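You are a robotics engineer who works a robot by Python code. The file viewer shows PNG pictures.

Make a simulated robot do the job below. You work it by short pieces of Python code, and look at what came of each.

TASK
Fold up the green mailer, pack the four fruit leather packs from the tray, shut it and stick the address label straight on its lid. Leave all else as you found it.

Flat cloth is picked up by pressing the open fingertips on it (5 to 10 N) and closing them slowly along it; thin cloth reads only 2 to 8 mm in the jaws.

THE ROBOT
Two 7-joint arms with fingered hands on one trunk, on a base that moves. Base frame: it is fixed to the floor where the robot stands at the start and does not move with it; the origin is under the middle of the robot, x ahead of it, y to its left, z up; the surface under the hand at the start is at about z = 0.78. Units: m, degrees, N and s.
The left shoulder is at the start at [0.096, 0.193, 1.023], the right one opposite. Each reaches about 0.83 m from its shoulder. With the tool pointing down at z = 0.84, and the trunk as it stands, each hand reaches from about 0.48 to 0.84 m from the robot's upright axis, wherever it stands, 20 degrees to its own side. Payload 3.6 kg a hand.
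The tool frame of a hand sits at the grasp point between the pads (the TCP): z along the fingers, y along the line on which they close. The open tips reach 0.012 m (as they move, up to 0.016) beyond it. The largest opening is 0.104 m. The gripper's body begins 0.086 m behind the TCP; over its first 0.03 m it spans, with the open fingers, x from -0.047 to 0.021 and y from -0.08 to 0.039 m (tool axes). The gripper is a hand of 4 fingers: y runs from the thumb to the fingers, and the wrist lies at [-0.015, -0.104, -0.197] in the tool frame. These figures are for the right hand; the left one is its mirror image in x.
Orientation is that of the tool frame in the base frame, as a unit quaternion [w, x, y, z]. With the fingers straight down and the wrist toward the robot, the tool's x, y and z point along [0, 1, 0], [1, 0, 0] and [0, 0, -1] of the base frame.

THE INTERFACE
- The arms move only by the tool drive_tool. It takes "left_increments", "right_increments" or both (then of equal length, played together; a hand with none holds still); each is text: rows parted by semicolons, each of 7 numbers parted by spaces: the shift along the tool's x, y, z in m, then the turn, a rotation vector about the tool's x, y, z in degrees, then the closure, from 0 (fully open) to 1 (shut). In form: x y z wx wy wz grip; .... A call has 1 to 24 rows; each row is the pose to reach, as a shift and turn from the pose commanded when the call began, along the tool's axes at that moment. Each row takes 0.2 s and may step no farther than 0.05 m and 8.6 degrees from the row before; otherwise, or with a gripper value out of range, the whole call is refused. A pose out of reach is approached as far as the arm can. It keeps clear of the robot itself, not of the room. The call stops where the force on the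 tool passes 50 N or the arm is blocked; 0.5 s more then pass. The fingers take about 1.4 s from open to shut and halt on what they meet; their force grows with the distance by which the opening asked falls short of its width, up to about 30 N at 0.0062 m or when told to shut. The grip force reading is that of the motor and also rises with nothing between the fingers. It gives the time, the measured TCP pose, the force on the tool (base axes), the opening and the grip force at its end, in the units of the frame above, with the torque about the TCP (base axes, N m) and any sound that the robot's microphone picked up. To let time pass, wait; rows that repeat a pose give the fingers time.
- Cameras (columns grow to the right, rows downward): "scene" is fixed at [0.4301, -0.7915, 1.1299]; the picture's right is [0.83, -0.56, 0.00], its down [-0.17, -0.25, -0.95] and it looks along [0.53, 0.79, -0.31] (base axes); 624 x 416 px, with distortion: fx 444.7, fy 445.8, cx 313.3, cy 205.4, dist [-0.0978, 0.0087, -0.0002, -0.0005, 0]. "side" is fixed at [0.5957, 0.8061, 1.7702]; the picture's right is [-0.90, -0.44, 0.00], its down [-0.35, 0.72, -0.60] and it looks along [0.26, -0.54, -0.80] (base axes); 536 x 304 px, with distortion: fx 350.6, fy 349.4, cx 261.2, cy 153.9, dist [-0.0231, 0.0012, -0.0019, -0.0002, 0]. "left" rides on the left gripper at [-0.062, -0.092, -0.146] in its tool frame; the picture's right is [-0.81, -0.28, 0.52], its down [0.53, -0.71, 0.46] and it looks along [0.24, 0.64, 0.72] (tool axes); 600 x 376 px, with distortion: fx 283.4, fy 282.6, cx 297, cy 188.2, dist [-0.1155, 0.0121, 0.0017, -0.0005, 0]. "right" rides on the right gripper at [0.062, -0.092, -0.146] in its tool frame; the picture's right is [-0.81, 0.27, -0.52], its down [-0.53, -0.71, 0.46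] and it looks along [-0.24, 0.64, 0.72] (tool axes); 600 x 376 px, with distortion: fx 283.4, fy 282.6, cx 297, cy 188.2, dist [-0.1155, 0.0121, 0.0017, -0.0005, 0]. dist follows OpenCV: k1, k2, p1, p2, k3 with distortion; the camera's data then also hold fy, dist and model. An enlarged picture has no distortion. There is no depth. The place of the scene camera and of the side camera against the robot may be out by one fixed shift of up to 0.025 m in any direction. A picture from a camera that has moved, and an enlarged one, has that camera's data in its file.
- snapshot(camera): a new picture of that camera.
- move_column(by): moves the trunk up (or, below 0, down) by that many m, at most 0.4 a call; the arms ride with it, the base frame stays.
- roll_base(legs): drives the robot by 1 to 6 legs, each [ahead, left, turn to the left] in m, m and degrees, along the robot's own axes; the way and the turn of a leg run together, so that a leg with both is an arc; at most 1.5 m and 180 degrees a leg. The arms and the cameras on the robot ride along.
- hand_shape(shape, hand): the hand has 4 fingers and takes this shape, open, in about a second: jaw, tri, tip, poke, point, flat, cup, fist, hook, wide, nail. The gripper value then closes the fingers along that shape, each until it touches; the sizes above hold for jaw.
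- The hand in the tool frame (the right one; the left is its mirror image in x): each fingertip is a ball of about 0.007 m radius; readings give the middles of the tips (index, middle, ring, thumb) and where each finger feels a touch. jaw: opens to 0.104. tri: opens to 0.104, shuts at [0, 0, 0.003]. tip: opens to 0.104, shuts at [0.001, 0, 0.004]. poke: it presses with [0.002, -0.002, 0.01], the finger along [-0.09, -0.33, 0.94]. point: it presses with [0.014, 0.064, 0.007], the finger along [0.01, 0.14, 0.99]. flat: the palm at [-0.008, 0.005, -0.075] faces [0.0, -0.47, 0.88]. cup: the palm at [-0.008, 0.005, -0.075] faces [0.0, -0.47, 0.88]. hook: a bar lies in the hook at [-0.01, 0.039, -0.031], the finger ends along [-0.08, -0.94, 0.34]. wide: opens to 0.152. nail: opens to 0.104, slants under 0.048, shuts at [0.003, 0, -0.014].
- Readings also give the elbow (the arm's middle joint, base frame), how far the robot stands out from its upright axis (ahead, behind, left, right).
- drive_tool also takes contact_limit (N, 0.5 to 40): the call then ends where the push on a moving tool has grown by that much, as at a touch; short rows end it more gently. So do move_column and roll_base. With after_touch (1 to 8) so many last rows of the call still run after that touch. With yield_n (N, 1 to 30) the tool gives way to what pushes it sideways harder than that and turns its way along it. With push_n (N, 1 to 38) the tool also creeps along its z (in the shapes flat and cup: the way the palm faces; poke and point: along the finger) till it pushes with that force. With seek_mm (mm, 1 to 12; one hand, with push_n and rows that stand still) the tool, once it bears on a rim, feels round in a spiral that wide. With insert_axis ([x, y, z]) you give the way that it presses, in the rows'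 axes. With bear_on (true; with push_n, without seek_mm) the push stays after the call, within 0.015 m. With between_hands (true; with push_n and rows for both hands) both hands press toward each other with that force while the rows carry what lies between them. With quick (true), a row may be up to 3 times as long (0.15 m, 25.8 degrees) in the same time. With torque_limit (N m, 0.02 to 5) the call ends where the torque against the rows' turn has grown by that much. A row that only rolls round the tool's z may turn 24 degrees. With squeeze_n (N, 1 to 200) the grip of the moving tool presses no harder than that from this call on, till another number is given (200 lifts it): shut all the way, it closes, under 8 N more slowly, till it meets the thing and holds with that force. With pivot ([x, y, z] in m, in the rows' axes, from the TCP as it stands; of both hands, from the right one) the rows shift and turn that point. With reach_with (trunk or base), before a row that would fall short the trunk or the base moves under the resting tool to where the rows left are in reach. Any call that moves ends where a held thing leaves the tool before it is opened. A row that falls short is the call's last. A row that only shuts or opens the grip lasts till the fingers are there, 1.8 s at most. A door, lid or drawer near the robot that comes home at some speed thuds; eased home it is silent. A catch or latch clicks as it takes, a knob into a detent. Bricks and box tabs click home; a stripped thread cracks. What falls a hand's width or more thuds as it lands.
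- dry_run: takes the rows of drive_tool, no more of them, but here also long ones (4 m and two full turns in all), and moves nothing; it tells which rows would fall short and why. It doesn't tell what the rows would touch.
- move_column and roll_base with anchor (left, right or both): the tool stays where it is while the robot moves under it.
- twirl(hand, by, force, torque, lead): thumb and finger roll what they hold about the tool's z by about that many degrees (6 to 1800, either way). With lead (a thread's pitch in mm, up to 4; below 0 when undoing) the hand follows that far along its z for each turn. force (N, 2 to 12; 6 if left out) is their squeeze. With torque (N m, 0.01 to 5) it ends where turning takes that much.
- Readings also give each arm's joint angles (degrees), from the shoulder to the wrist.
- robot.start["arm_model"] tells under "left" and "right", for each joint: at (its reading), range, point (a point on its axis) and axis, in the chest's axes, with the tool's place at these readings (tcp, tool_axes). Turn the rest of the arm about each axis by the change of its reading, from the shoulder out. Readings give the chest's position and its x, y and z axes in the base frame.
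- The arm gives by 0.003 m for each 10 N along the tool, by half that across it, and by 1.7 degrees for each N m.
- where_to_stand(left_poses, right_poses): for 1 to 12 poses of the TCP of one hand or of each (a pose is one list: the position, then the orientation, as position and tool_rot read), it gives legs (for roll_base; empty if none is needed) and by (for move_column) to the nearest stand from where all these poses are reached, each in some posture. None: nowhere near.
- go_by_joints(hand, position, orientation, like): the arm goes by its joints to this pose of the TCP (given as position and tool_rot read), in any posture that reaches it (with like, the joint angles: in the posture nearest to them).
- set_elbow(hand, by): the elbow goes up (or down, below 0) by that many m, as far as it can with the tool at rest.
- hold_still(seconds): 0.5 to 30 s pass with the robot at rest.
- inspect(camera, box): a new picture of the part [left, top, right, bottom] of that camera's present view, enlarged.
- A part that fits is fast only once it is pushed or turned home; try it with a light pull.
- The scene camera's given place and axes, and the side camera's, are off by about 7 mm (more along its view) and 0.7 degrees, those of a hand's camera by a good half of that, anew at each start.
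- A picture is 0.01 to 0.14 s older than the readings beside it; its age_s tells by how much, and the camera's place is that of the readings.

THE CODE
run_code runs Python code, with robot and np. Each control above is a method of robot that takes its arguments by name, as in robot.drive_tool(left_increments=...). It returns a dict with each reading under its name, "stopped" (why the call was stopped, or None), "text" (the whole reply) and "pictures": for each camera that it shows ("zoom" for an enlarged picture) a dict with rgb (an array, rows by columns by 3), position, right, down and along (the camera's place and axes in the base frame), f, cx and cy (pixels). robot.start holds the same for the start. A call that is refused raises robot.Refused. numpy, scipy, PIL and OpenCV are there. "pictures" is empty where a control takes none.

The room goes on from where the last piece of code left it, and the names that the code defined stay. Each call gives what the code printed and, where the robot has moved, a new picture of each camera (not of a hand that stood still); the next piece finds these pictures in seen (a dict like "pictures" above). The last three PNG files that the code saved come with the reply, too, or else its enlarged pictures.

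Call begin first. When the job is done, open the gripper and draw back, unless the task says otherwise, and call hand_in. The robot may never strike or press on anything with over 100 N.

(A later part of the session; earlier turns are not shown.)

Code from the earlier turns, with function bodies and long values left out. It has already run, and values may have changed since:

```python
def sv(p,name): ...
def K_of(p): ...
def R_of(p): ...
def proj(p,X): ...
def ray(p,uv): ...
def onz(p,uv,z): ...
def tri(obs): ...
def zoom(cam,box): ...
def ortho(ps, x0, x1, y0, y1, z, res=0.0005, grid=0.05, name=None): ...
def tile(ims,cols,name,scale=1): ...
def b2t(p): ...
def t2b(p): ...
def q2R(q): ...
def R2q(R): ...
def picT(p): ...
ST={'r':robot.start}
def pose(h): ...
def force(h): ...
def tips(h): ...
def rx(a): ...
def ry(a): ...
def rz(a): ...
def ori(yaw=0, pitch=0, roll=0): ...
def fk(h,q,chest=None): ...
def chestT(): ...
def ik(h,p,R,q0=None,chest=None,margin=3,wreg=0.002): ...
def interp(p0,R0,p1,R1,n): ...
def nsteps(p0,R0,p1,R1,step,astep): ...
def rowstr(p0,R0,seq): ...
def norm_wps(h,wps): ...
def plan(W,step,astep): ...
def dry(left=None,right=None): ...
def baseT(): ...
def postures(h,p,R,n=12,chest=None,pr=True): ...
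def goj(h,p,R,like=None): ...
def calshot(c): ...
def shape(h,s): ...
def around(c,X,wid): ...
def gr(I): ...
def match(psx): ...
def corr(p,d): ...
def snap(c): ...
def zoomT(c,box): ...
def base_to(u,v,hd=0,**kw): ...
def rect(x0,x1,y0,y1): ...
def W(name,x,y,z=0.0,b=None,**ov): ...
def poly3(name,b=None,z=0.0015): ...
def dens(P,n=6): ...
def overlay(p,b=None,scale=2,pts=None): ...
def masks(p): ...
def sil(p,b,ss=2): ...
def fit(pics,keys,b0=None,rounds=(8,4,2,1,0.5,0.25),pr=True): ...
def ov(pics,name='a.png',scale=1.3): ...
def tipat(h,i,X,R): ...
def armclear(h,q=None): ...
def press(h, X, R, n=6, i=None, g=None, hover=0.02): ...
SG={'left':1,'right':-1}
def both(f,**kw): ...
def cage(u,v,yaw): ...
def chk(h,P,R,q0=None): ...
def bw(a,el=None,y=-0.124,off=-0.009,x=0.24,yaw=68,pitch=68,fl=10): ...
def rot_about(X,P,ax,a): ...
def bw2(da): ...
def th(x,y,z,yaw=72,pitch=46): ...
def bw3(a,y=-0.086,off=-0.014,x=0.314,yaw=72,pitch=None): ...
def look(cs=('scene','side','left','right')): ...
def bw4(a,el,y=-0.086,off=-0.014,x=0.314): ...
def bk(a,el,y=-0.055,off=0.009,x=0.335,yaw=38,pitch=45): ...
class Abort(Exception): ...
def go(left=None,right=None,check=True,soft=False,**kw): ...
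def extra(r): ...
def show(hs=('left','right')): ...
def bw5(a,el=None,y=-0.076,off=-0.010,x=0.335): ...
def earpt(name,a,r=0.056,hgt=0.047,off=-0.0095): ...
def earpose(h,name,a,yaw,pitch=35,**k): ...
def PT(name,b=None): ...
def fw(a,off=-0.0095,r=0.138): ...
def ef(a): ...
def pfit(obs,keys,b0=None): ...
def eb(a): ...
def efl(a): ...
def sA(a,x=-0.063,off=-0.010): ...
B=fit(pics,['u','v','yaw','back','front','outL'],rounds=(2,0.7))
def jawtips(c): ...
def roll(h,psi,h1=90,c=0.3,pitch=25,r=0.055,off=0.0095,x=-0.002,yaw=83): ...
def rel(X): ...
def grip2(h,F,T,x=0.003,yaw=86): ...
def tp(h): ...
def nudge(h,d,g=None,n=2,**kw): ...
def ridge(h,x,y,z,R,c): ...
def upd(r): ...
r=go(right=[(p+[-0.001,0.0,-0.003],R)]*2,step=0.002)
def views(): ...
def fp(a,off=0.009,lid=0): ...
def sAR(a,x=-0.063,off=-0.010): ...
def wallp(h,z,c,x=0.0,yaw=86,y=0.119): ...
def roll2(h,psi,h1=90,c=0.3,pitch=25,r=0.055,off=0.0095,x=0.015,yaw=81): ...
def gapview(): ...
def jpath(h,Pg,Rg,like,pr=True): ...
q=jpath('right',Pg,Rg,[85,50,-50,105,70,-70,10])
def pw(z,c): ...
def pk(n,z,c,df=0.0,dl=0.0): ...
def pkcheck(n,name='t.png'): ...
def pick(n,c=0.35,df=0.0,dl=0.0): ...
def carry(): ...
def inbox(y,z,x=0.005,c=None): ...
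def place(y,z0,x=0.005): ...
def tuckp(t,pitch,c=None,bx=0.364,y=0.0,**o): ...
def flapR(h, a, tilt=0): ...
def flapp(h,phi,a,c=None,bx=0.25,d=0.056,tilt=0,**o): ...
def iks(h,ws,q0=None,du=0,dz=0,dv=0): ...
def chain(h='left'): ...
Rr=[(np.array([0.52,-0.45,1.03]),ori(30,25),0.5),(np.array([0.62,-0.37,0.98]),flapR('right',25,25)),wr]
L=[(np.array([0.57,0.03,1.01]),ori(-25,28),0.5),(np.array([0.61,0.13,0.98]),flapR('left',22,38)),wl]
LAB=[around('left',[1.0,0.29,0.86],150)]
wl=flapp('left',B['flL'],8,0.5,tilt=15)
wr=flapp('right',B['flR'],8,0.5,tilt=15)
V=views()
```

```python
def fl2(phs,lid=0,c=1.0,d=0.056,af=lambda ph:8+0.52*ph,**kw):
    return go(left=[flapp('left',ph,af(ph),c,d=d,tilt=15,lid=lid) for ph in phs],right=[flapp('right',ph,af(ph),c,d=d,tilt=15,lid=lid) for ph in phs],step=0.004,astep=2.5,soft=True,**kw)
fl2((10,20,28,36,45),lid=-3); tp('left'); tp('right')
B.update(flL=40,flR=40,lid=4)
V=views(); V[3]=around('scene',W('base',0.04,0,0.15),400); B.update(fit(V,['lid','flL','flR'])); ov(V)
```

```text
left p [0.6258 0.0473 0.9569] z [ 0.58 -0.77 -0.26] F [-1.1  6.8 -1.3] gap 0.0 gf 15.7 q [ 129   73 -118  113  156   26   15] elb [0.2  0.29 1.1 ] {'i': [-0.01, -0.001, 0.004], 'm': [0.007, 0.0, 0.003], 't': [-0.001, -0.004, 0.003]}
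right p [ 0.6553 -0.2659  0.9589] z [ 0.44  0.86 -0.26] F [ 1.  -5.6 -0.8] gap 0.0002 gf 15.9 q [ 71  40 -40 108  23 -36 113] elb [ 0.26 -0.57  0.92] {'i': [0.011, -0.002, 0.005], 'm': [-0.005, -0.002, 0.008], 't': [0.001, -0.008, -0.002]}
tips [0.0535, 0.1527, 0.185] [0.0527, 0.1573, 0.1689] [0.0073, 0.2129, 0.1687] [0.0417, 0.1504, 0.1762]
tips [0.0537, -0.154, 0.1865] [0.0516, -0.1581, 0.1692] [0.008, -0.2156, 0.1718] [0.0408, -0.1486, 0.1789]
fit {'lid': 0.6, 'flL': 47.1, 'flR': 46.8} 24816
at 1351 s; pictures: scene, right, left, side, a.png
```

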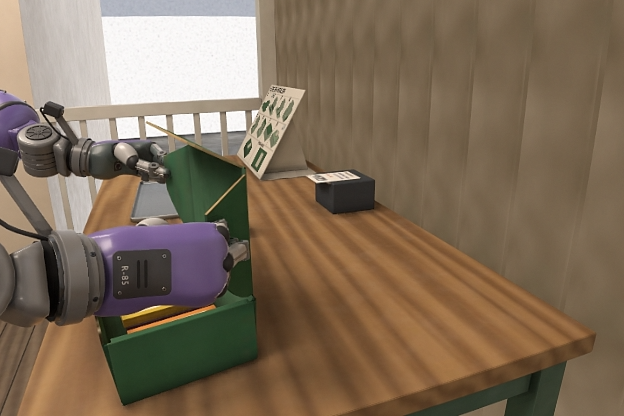

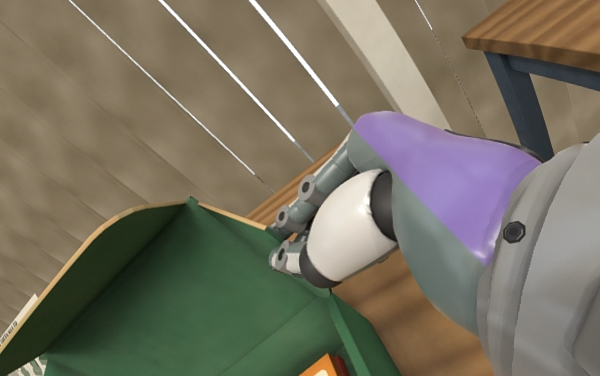

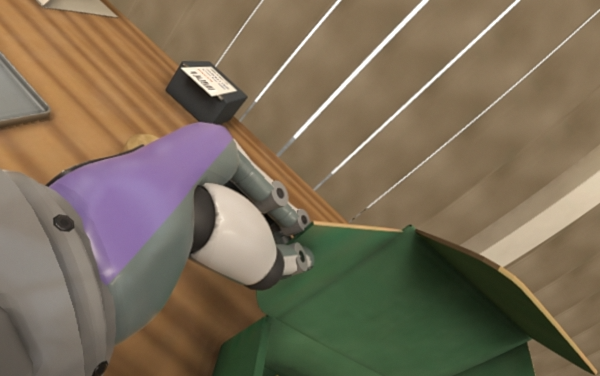

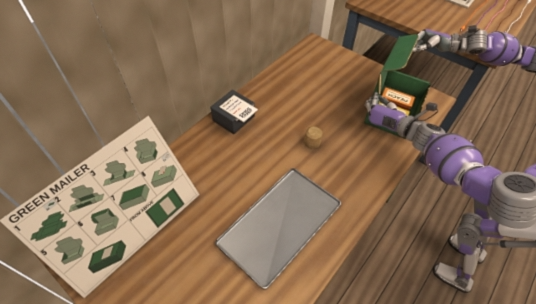

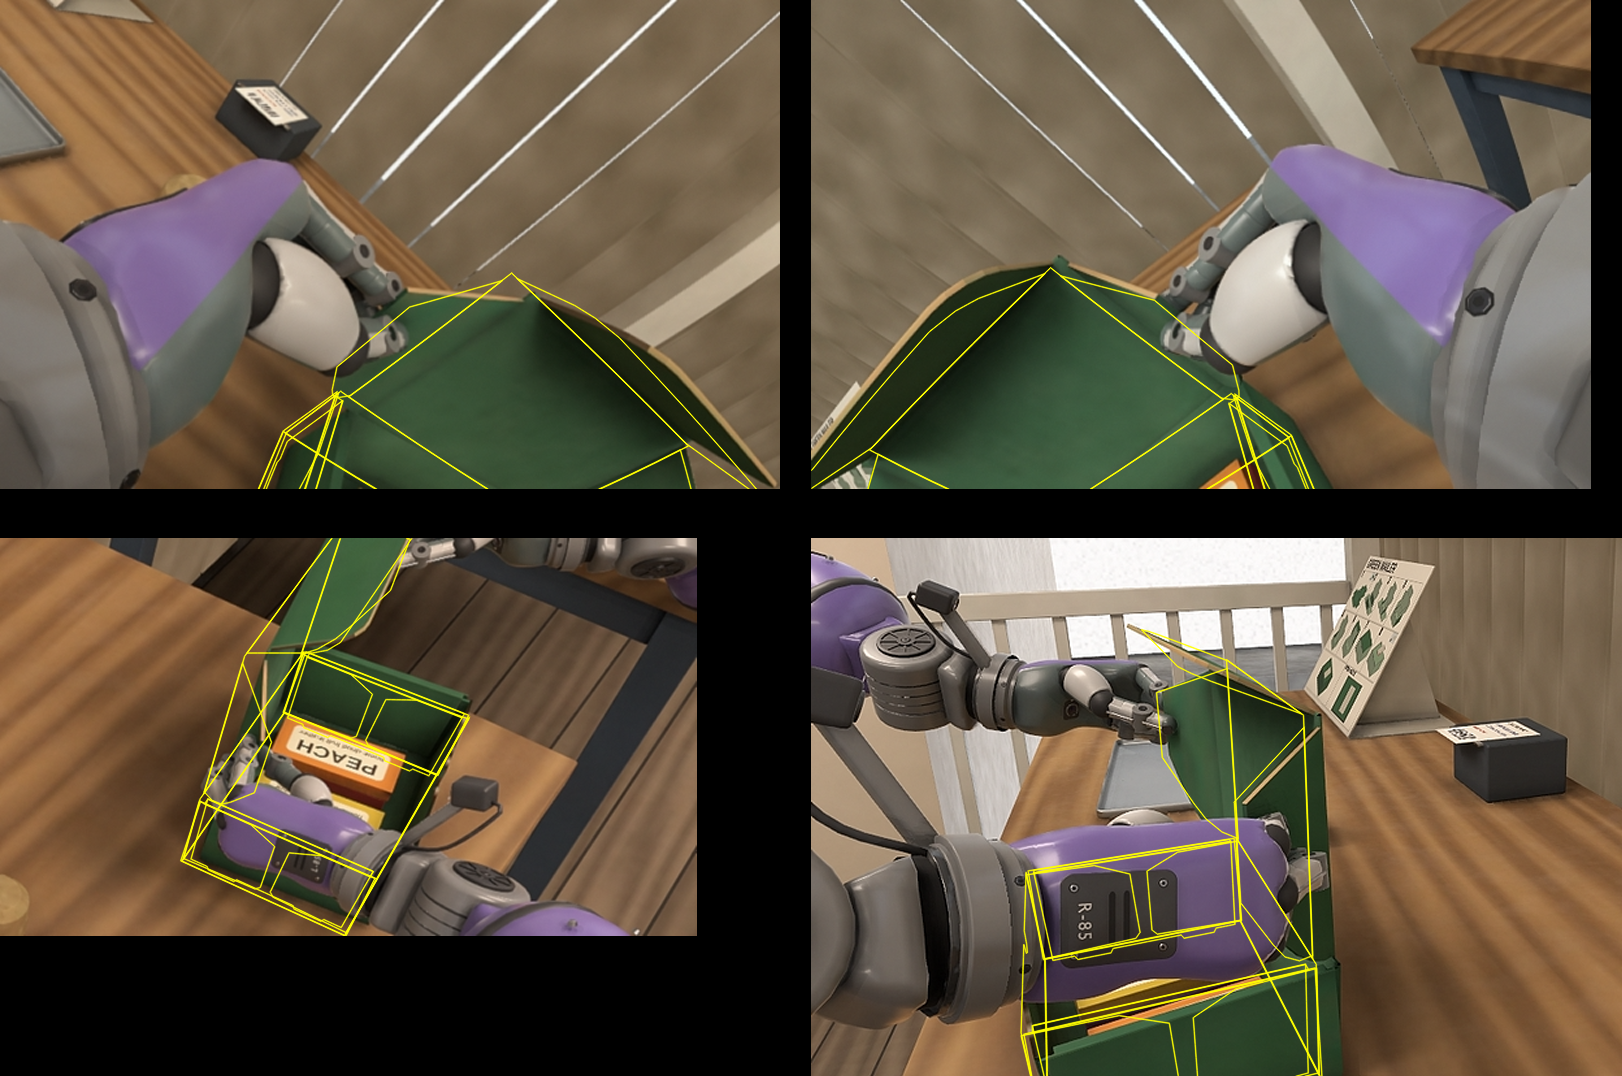

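```python
B1=dict(B)
b=dict(B,yaw=B['yaw']+4,v=B['v']-0.008,flL=25,flR=60)
b=fit(V,['u','v','yaw','lid','flL','flR','tuck'],b0=b); B.update(b); ov(V); tp('left'); tp('right')
```

```text
fit {'u': 0.5905, 'v': -0.1293, 'yaw': 11.0, 'lid': 1.4, 'flL': 20.9, 'flR': 62.6, 'tuck': 64.6} 13166
tips [0.0741, 0.1616, 0.185] [0.0737, 0.1664, 0.1689] [0.0344, 0.2263, 0.1687] [0.0621, 0.1606, 0.1762]
tips [0.0425, -0.1435, 0.1865] [0.04, -0.1473, 0.1692] [-0.0094, -0.1999, 0.1718] [0.0303, -0.1367, 0.1789]
at 1351 s; pictures: a.png
```

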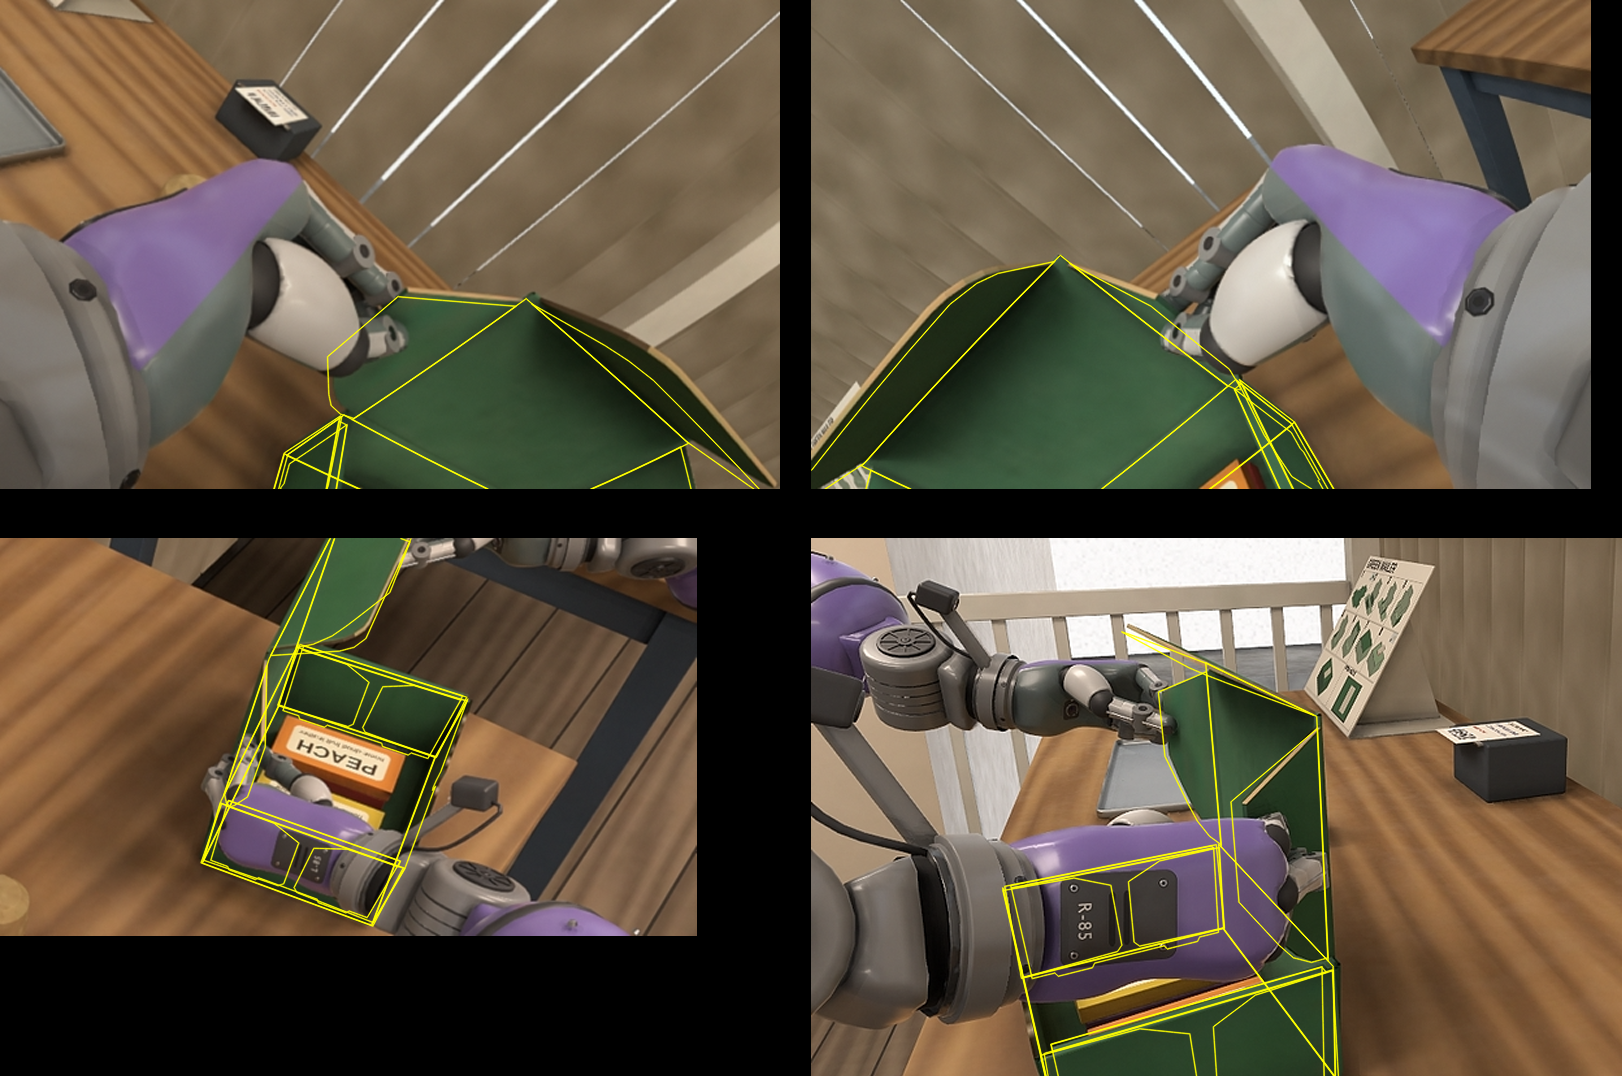

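```python
def pinchc(h):
    T=tips(h); return (T[3]+(T[0]+T[1])/2)/2
def flapstate(h):
    n='flL' if h=='left' else 'flR'; R,t=PT('lid'); X=R.T@(pinchc(h)-t); y=abs(X[1])-0.111; z=X[2]-0.0012
    return dict(bx=round(X[0],4),d=round(float(np.hypot(y,z)),4),phi=round(float(np.degrees(np.arctan2(z,y))),1))
print(flapstate('left'),flapstate('right'))
def arc1(h,phis,aas,c=1.0,tilt=15):
    # move the present pinch point about the crease
    s=SG[h]; n='flL' if h=='left' else 'flR'; st=flapstate(h); p,R=pose(h); off=R.T@(pinchc(h)-p); o=[]
    for ph,a in zip(phis,aas):
        Rn=flapR(h,a,tilt); o.append((W(n,st['bx'],s*(0.111+st['d']),0.0012,**{n:ph})-Rn@off,Rn,c))
    return o
ph0=flapstate('left')['phi']
ws=arc1('left',[ph0,ph0+8,ph0+18,50,60],[38,48,56,60,62])
dry(left=ws); iks('left',ws)
```

```text
{'bx': np.float64(0.2533), 'd': 0.0531, 'phi': 15.0} {'bx': np.float64(0.2547), 'd': 0.055, 'phi': 56.9}
left hand would fall short: row 2, 3, 4, 5 (row 2: joint 3, 5 at its end (1 is at the shoulder); short by 0.006 m and 7.0 degrees; another posture of the arm reaches the last pose; with reach_with the robot looks for a place from which the rows are in reach)
left fingertips at the last pose, as now bent (base frame): [[0.588, -0.13, 0.967], [0.585, -0.127, 0.95], [0.519, -0.098, 0.951], [0.579, -0.139, 0.958]]
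l [0.625 0.047 0.957] [ 148.   62. -144.  119.  161.   50.   25.] 0.0009 0.8 elb [0.24 0.27 1.15] wr [0.41 0.1  0.99]
l [0.618 0.043 0.957] [ 111.   67. -104.  122.  161.   64.    8.] 0.0067 5.3 elb [0.23 0.28 1.07] wr [0.39 0.06 0.97]
l [0.61  0.037 0.957] [ 45.  20. -11. 126. 161.  66. -65.] 0.0023 1.8 elb [0.18 0.1  0.82] wr [0.39 0.01 0.99]
l [0.6   0.024 0.957] [ 45.  17. -13. 128. 156.  70. -65.] 0.0 0.0 elb [0.18 0.08 0.81] wr [ 0.38 -0.01  0.99]
l [0.597 0.016 0.957] [ 45.  14. -15. 128. 152.  72. -64.] 0.0 0.0 elb [0.18 0.07 0.81] wr [ 0.38 -0.03  0.99]
at 1351 s; pictures: scene, side
```

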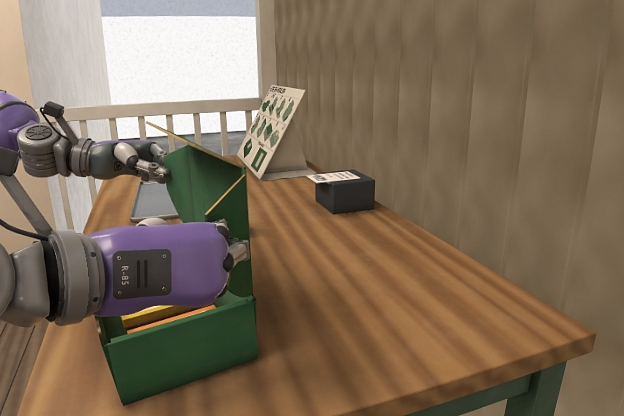

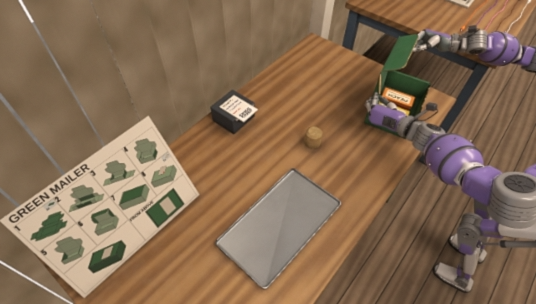

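```python
pl,Rl=pose('left'); pr,Rr_=pose('right')
go(left=[(pl,Rl,c) for c in (0.95,0.85,0.75,0.65,0.55,0.45,0.45,0.45)],right=[(pr,Rr_,c) for c in (0.95,0.85,0.75,0.65,0.55,0.45,0.45,0.45)],soft=True)
go(left=[(pl+[-0.01,0.07,0.01],Rl)],right=[(pr+[0.0,-0.07,0.01],Rr_)],step=0.01,soft=True)
B.update(flL=5,flR=33)
V=views(); V[3]=around('scene',W('base',0.04,0,0.15),400); B.update(fit(V,['u','v','yaw','lid','flL','flR','tuck'])); ov(V)
```

```text
left p [0.6252 0.0435 0.9577] z [ 0.57 -0.78 -0.25] F [0.8 0.2 0.1] gap 0.0544 gf 0.0 q [ 129   72 -118  113  156   26   15] elb [0.21 0.3  1.1 ] 
right p [ 0.6532 -0.2631  0.9585] z [ 0.43  0.86 -0.26] F [-0.1 -0.5  0.2] gap 0.0545 gf 0.0 q [ 71  40 -40 108  23 -36 113] elb [ 0.26 -0.57  0.92] 
left p [0.6152 0.1173 0.9678] z [ 0.58 -0.77 -0.26] F [ 0.1 -0.3 -0.6] gap 0.0546 gf 0.0 q [ 125   82 -112  108  147   13   22] elb [0.16 0.31 1.1 ] 
right p [ 0.6549 -0.3351  0.9697] z [ 0.44  0.86 -0.26] F [-0.3  0.2  0.2] gap 0.0545 gf 0.1 q [ 72  52 -40 106  36 -28 109] elb [ 0.24 -0.62  0.96] 
fit {'u': 0.5755, 'v': -0.1212, 'yaw': 12.3, 'lid': 1.4, 'flL': 6.5, 'flR': 31.5, 'tuck': 66.1} 9941
at 1357 s; pictures: scene, right, left, side, a.png
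```

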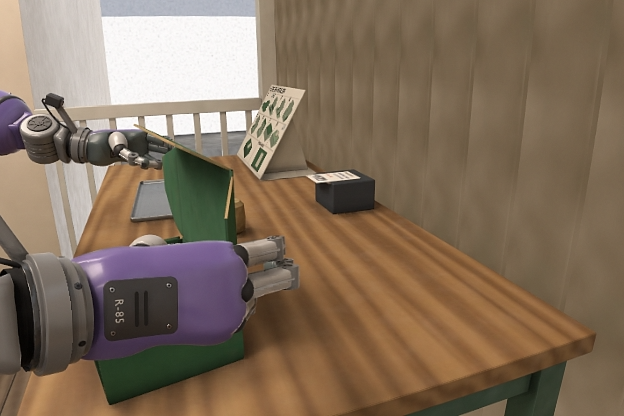

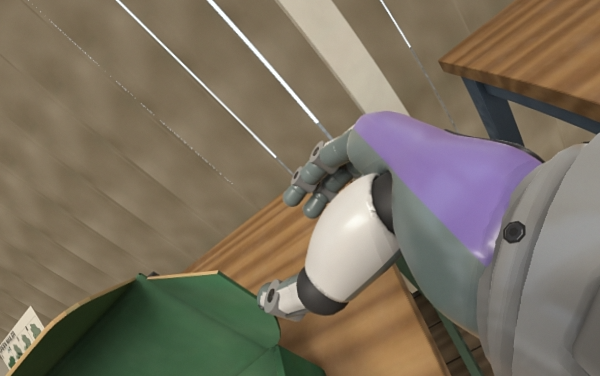

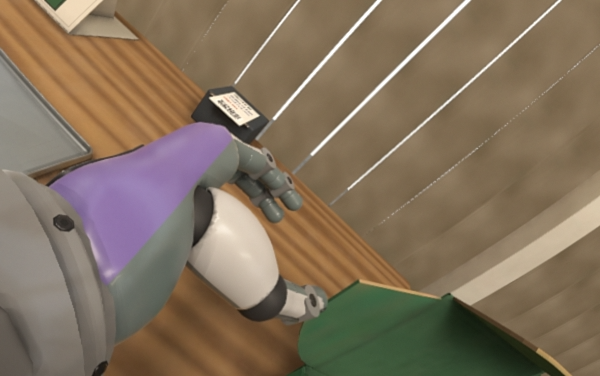

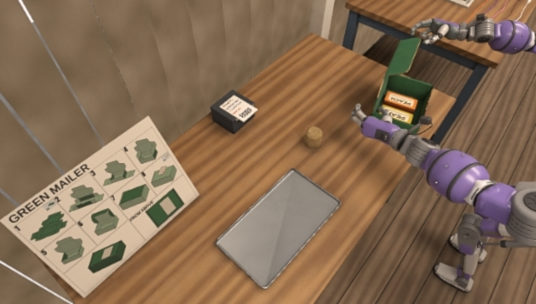

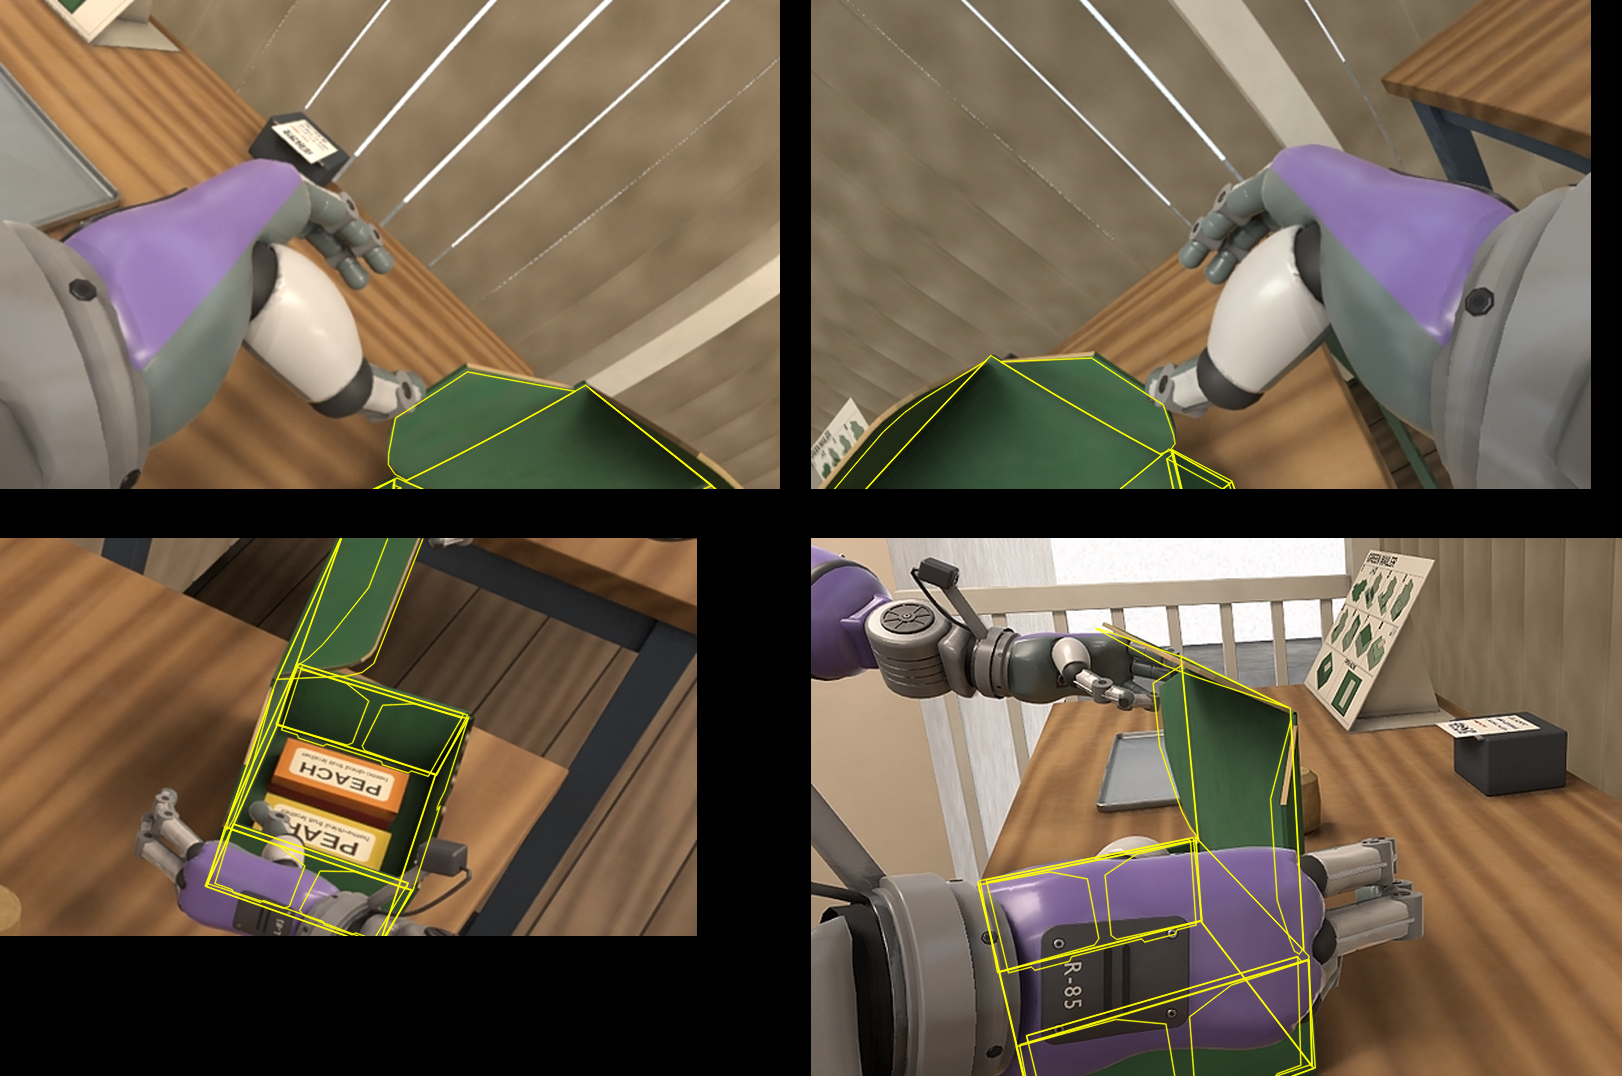

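```python
pl,Rl=pose('left'); pr,Rr_=pose('right')
go(left=[(pl+[-0.03,0.03,0.04],Rl)],right=[(pr+[-0.01,-0.02,0.02],Rr_)],soft=True)
r=upd(robot.roll_base(legs=[[-0.02,-0.01,7]],anchor='both')); print(baseT(),r['stopped']); show()
wl=flapp('left',5,33,0.5,bx=0.262,d=0.12,tilt=22); wl=(wl[0]+[0,0,0.03],wl[1],0.5)
q=jpath('left',wl[0],wl[1],[50,25,0,105,40,-50,60])
iks('left',[flapp('left',ph,a,bx=0.262,d=0.052,tilt=22,lid=l) for ph,a,l in ((5,33,0),(50,55,0),(92,55,0),(92,52,45))],q0=q)
iks('right',[flapp('right',ph,a,bx=0.262,d=0.052,tilt=22,lid=l) for ph,a,l in ((29,8,0),(50,30,0),(92,55,0),(92,52,45))])
```

```text
Traceback (most recent call last):
  File "code184", line 2, in <module>
    go(left=[(pl+[-0.03,0.03,0.04],Rl)],right=[(pr+[-0.01,-0.02,0.02],Rr_)],soft=True)
    ~~^^^^^^^^^^^^^^^^^^^^^^^^^^^^^^^^^^^^^^^^^^^^^^^^^^^^^^^^^^^^^^^^^^^^^^^^^^^^^^^^
  File "code53", line 10, in go
    if 'every row is in reach' not in r['text']: raise Abort(r['text'][:600])
                                                 ^^^^^^^^^^^^^^^^^^^^^^^^^^^^
Abort: left hand would fall short: row 1 (row 1: joint 5 at its end (1 is at the shoulder); short by 0.016 m and 0.0 degrees; another posture of the arm reaches the last pose; with reach_with the robot looks for a place from which the rows are in reach)
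left fingertips at the last pose, as now bent (base frame): [[0.638, 0.013, 1.014], [0.636, 0.017, 0.998], [0.573, 0.056, 0.998], [0.571, -0.013, 1.007]]
right fingertips at the last pose, as now bent (base frame): [[0.573, -0.516, 0.996], [0.57, -0.521, 0.979], [0.498, -0.54, 0.979], [0.517, -0.473, 0.988]]
at 1357 s; pictures: scene, side
```

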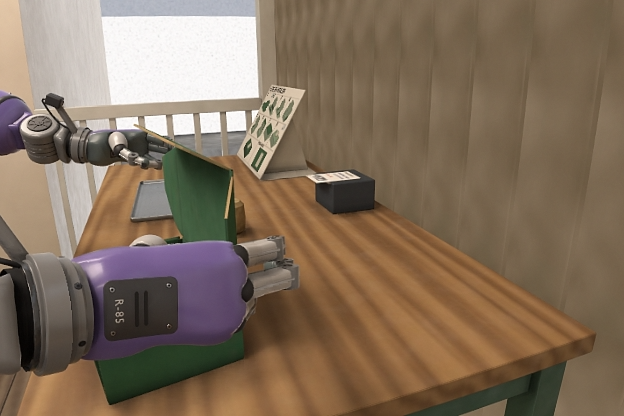

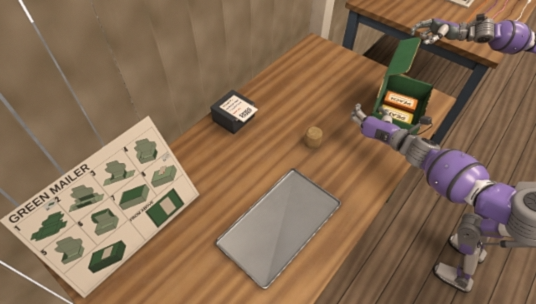

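```python
ws=[(np.array([0.63,0.15,0.98]),flapR('left',5,18)),(np.array([0.63,0.17,1.0]),flapR('left',-5,30))]
dry(left=ws); iks('left',ws)
q=jpath('left',np.array([0.60,0.17,1.01]),flapR('left',20,25),[60,35,-10,105,60,-50,50])
```

```text
every row is in reach
left fingertips at the last pose, as now bent (base frame): [[0.686, 0.005, 1.005], [0.687, 0.013, 0.99], [0.652, 0.076, 1.006], [0.616, 0.017, 0.998]]
l [0.63 0.15 0.98] [ 99.  75. -75.  80. 161. -30.  -3.] 0.0 0.0 elb [0.19 0.3  1.07] wr [0.47 0.3  1.03]
l [0.63 0.17 1.  ] [112.  70. -79.  67. 145. -50.   2.] 0.0 0.0 elb [0.22 0.29 1.09] wr [0.5  0.33 1.09]
[ 50.  48.  16. 102.  71. -60.  56.] 0.0 0.0
   [0.615 0.117 0.968] [ 0.58 -0.77 -0.26] elb [0.16 0.31 1.1 ]
   [0.616 0.032 1.015] [ 0.37 -0.89 -0.25] elb [0.19 0.3  1.09]
   [ 0.606 -0.022  1.046] [ 0.21 -0.94 -0.28] elb [0.21 0.29 1.07]
   [ 0.601 -0.038  1.065] [ 0.14 -0.93 -0.33] elb [0.22 0.28 1.03]
   [ 0.606 -0.011  1.07 ] [ 0.19 -0.91 -0.36] elb [0.22 0.26 1.  ]
   [0.613 0.06  1.054] [ 0.32 -0.87 -0.38] elb [0.2  0.25 0.96]
   [0.6  0.17 1.01] [ 0.48 -0.77 -0.42] elb [0.17 0.24 0.92]
at 1357 s; pictures: scene, side
```

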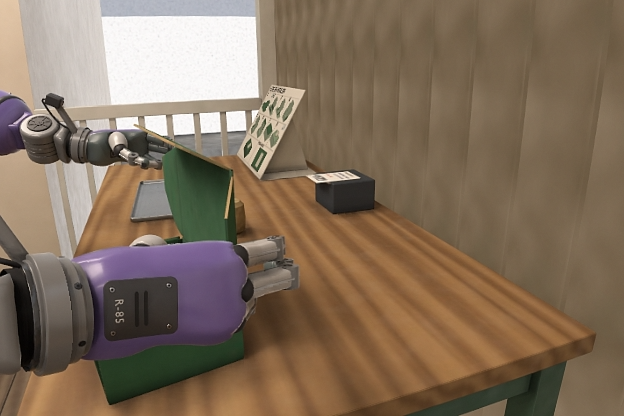

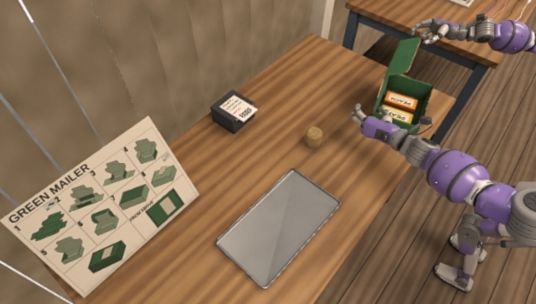

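```python
go(left=ws,step=0.01,astep=3,soft=True)
r=upd(robot.set_elbow(hand='left',by=-0.16)); show(['left'])
go(right=[(pr+[-0.01,-0.02,0.02],Rr_)],soft=True)
r=upd(robot.roll_base(legs=[[-0.02,-0.01,7]],anchor='both')); print(baseT(),r['stopped']); show()
iks('left',[flapp('left',ph,a,bx=0.262,d=0.052,tilt=22,lid=l) for ph,a,l in ((5,33,0),(50,55,0),(92,55,0),(92,52,45))])
iks('right',[flapp('right',ph,a,bx=0.262,d=0.052,tilt=22,lid=l) for ph,a,l in ((29,8,0),(50,30,0),(92,55,0),(92,52,45))])
```

```text
left p [0.6294 0.1713 1.    ] z [ 0.11 -0.86 -0.5 ] F [ 0.2  0.5 -0.2] gap 0.0546 gf 0.1 q [ 86  63 -34  67 119 -60  14] elb [0.23 0.28 1.03] 
left p [0.6299 0.171  1.0001] z [ 0.11 -0.86 -0.5 ] F [-0.4  0.2  0. ] gap 0.0546 gf 0.1 q [ 80  36  17  67  72 -90  17] elb [0.29 0.19 0.95] 
right p [ 0.6432 -0.3558  0.989 ] z [ 0.44  0.86 -0.26] F [-0.2  0.6 -0.9] gap 0.0545 gf 0.0 q [ 73  57 -41 109  40 -27 109] elb [ 0.22 -0.64  0.98] 
[-0.0108 -0.1979  6.8   ] None
left p [0.6306 0.1686 0.9997] z [ 0.11 -0.86 -0.5 ] F [0.3 0.3 0.6] gap 0.0546 gf 0.0 q [ 93  28   7  50  69 -86  10] elb [0.28 0.18 1.  ] 
right p [ 0.6442 -0.3573  0.9897] z [ 0.44  0.86 -0.26] F [-0.4 -0.2  0.2] gap 0.0545 gf 0.2 q [ 66  64 -33 109  37 -26 114] elb [ 0.22 -0.64  0.99] 
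l [0.616 0.057 0.967] [ 58.  11.   4. 110.  25. -65.  67.] 0.0 0.0 elb [0.19 0.08 0.84] wr [0.41 0.12 1.03]
l [0.585 0.031 0.968] [ 51.  -6.  -3. 123. -16. -70.  82.] 0.0 0.0 elb [ 0.17 -0.02  0.82] wr [0.37 0.01 1.03]
l [ 0.581 -0.006  0.969] [ 50. -10.  -8. 124. -23. -70.  84.] 0.0 0.0 elb [ 0.17 -0.04  0.82] wr [ 0.37 -0.03  1.03]
l [ 0.52  -0.019  0.903] [ 32.  -6. -11. 132. -21. -60.  86.] 0.0 0.0 elb [ 0.07 -0.04  0.79] wr [ 0.3  -0.03  0.96]
r [ 0.667 -0.265  0.968] [ 81.  41. -31.  79.  97. -47.  33.] 0.0 0.0 elb [ 0.31 -0.55  0.96] wr [ 0.58 -0.46  1.03]
r [ 0.649 -0.256  0.968] [ 64.  35. -18. 105.  45. -49.  78.] 0.0 0.0 elb [ 0.27 -0.53  0.89] wr [ 0.49 -0.4   1.03]
r [ 0.628 -0.224  0.969] [ 58.  14. -20. 119.  -4. -70. 101.] 0.0 0.0 elb [ 0.25 -0.43  0.84] wr [ 0.42 -0.29  1.03]
r [ 0.568 -0.237  0.903] [ 41.  19. -19. 128.  -6. -61. 103.] 0.0 0.0 elb [ 0.17 -0.47  0.81] wr [ 0.37 -0.32  0.96]
at 1364 s; pictures: scene, right, left, side
```

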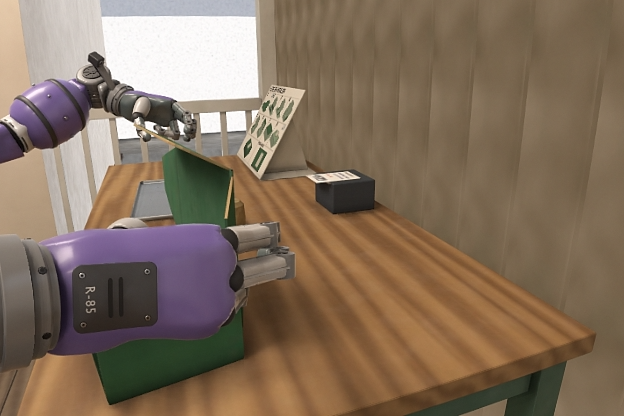

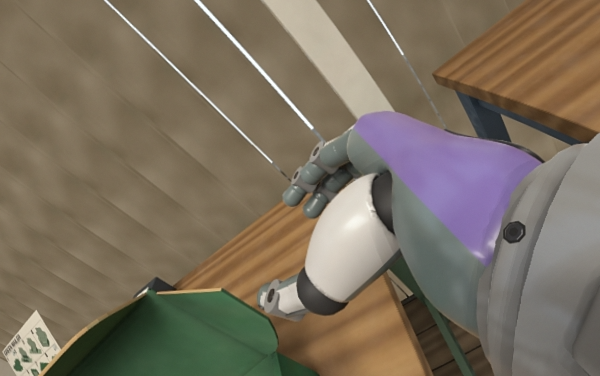

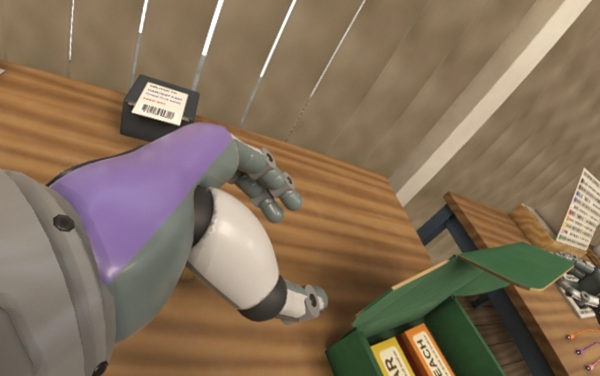

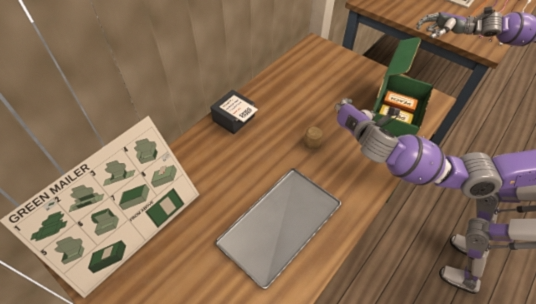

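```python
LAB.append(around('left',[1.0,0.29,0.86],150))
wl=flapp('left',5,30,0.45,bx=0.262,d=0.105,tilt=22); wr=flapp('right',29,8,0.45,bx=0.262,d=0.105,tilt=22)
go(left=[wl],right=[wr],step=0.015,astep=3)
for h in ('left','right'):
    e=ST['r'][h+'_elbow'][2]
    if e>0.92: upd(robot.set_elbow(hand=h,by=0.89-e))
show()
V=views(); V[3]=around('scene',W('base',0.04,0,0.15),400); B.update(fit(V,['u','v','yaw','lid','flL','flR','tuck'])); ov(V)
```

```text
left p [0.5992 0.1087 0.9681] z [ 0.63 -0.69 -0.37] F [-0.1 -0.4  0.1] gap 0.0546 gf 0.1 q [ 58  14  14 108  38 -68  56] elb [0.19 0.1  0.84] 
right p [ 0.6507 -0.3159  0.9675] z [-0.07  0.92 -0.38] F [0.4 0.4 0.5] gap 0.0545 gf 0.0 q [ 87  56 -49  81 121 -39  22] elb [ 0.29 -0.61  1.01] 
left p [0.5992 0.1091 0.9679] z [ 0.62 -0.69 -0.37] F [ 0.2 -0.1 -0.2] gap 0.0546 gf 0.0 q [ 58  14  14 108  38 -68  56] elb [0.19 0.1  0.84] 
right p [ 0.6505 -0.3161  0.9672] z [-0.07  0.92 -0.38] F [-0.1 -0.4  0.5] gap 0.0545 gf 0.1 q [ 72  18  13  81  68 -81  26] elb [ 0.31 -0.46  0.89] 
fit {'u': 0.5755, 'v': -0.1232, 'yaw': 12.0, 'lid': 1.4, 'flL': 5.0, 'flR': 30.8, 'tuck': 66.9} 12917
at 1368 s; pictures: scene, right, left, side, a.png
```

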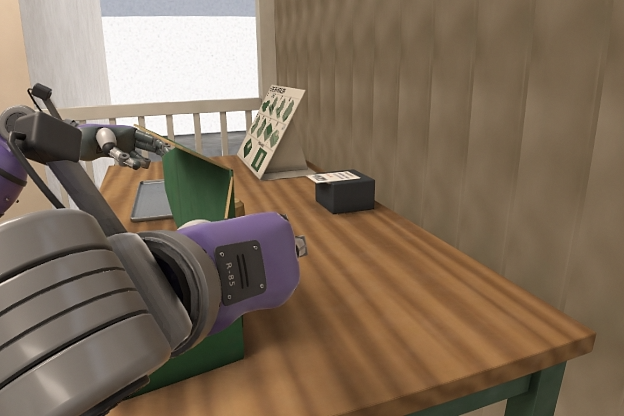

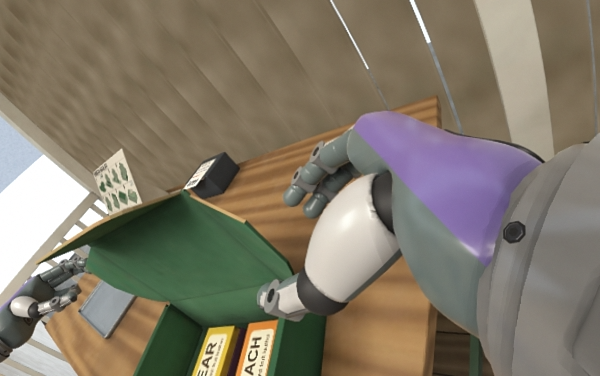

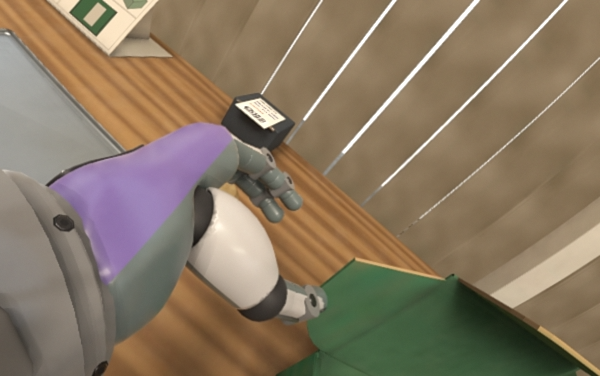

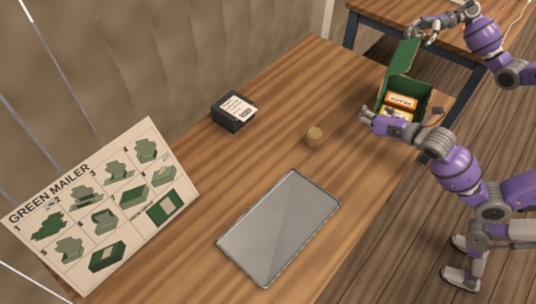

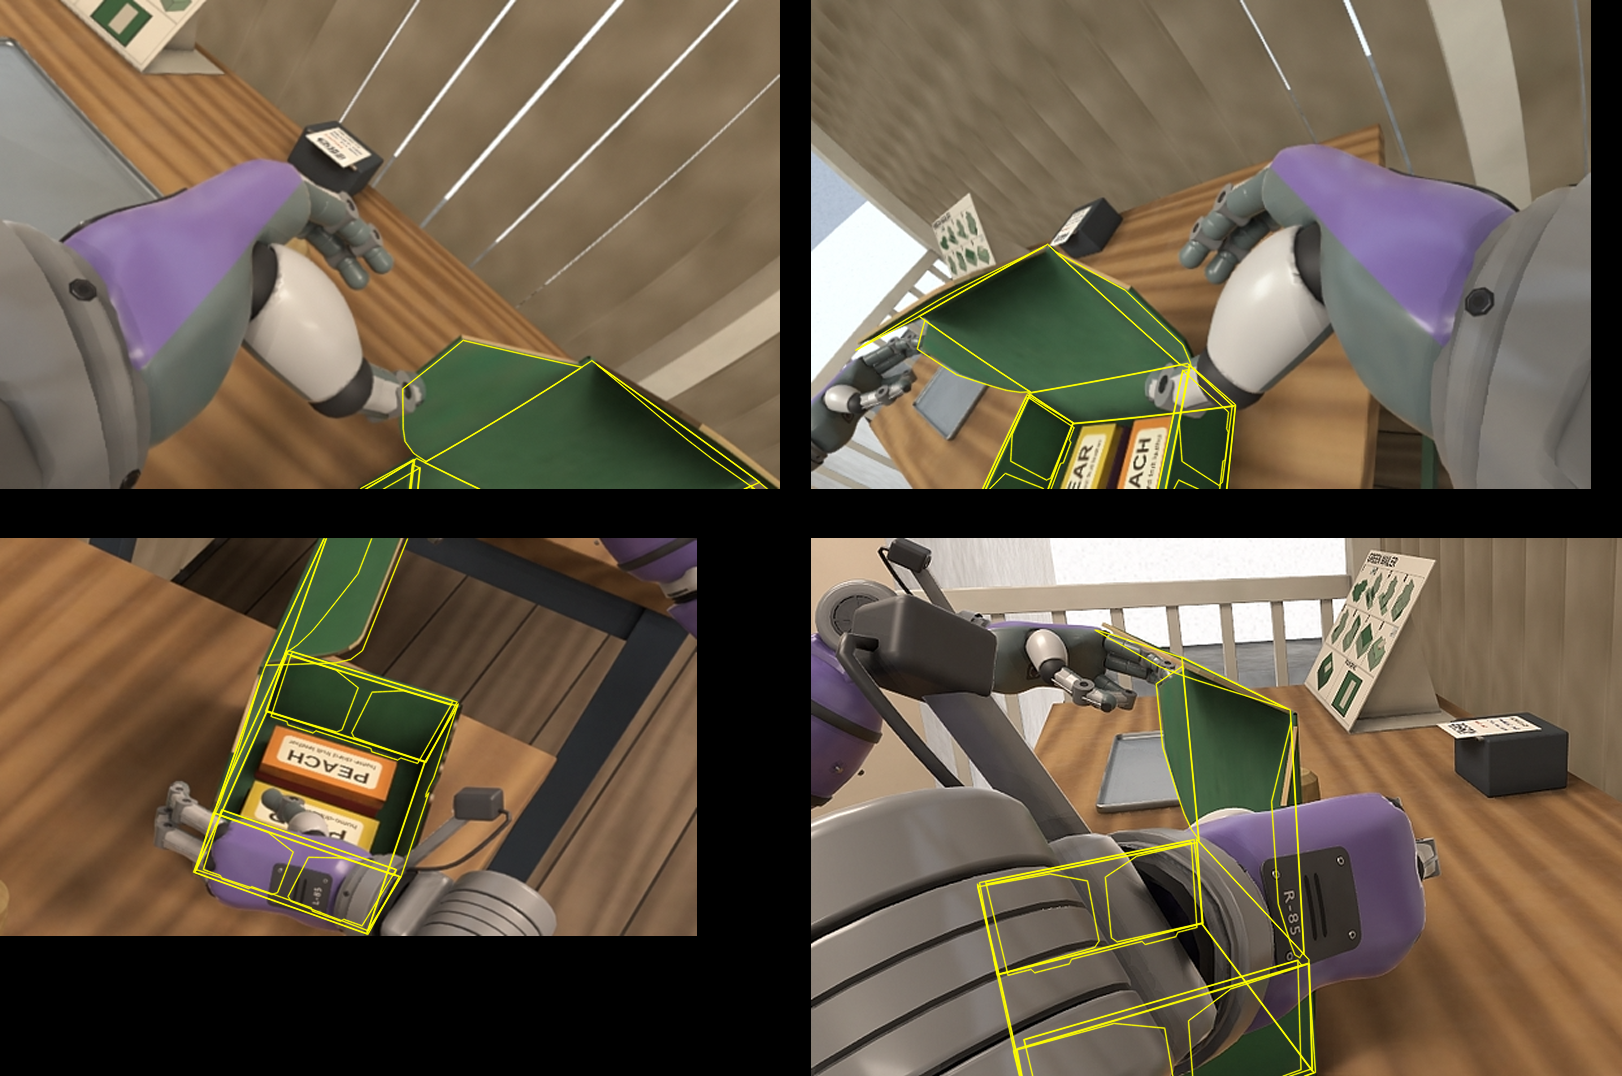

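```python
wl=flapp('left',5,30,0.45,bx=0.260,d=0.052,tilt=22); wr=flapp('right',29,10,0.45,bx=0.260,d=0.052,tilt=22)
wl=(wl[0]+0.002*wl[1][:,1],wl[1],0.45); wr=(wr[0]+0.003*wr[1][:,1],wr[1],0.45)
go(left=[wl],right=[wr],step=0.01,contact_limit=3)
go(left=[(wl[0],wl[1],1.0)]*10,right=[(wr[0],wr[1],1.0)]*10,squeeze_n=26,soft=True); tp('left'); tp('right')
V=views(); V[3]=around('scene',W('base',0.04,0,0.15),400); B.update(fit(V,['u','v','yaw','lid','flL','flR'])); ov(V)
print(flapstate('left'),flapstate('right'))
```

```text
left p [0.6153 0.0556 0.9645] z [ 0.62 -0.69 -0.37] F [-0.1 -0.7  0.6] gap 0.0546 gf 0.1 q [ 58  12   6 109  30 -65  63] elb [0.19 0.08 0.84] 
right p [ 0.6668 -0.2686  0.966 ] z [-0.04  0.93 -0.37] F [ 0.3 -0.1  0.5] gap 0.0545 gf 0.0 q [ 73  14   9  81  63 -76  29] elb [ 0.32 -0.44  0.89] 
left p [0.6159 0.0553 0.9654] z [ 0.62 -0.69 -0.38] F [ 0.1  0.7 -0.8] gap 0.0076 gf 0.0 q [ 58  12   6 109  31 -65  62] elb [0.2  0.09 0.84] {'i': [-0.008, 0.002, 0.002]}
right p [ 0.6652 -0.2671  0.9655] z [-0.03  0.93 -0.38] F [ 0.2 -1.5  0.8] gap 0.0 gf 13.0 q [ 72  14   9  83  62 -75  29] elb [ 0.31 -0.43  0.89] {'m': [-0.008, -0.001, 0.006], 't': [0.0, -0.004, 0.001]}
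tips [0.0857, 0.1634, 0.1918] [0.0884, 0.1729, 0.1749] [0.0403, 0.2153, 0.1827] [0.0674, 0.1586, 0.1836]
tips [0.0678, -0.1526, 0.1919] [0.0642, -0.16, 0.1751] [0.0394, -0.2177, 0.1832] [0.0478, -0.1545, 0.1835]
fit {'u': 0.5705, 'v': -0.124, 'yaw': 10.4, 'lid': 1.4, 'flL': 10.2, 'flR': 26.2} 13224
{'bx': np.float64(0.2603), 'd': 0.0544, 'phi': 4.3} {'bx': np.float64(0.2602), 'd': 0.0457, 'phi': 20.0}
at 1374 s; pictures: scene, right, left, side, a.png
```

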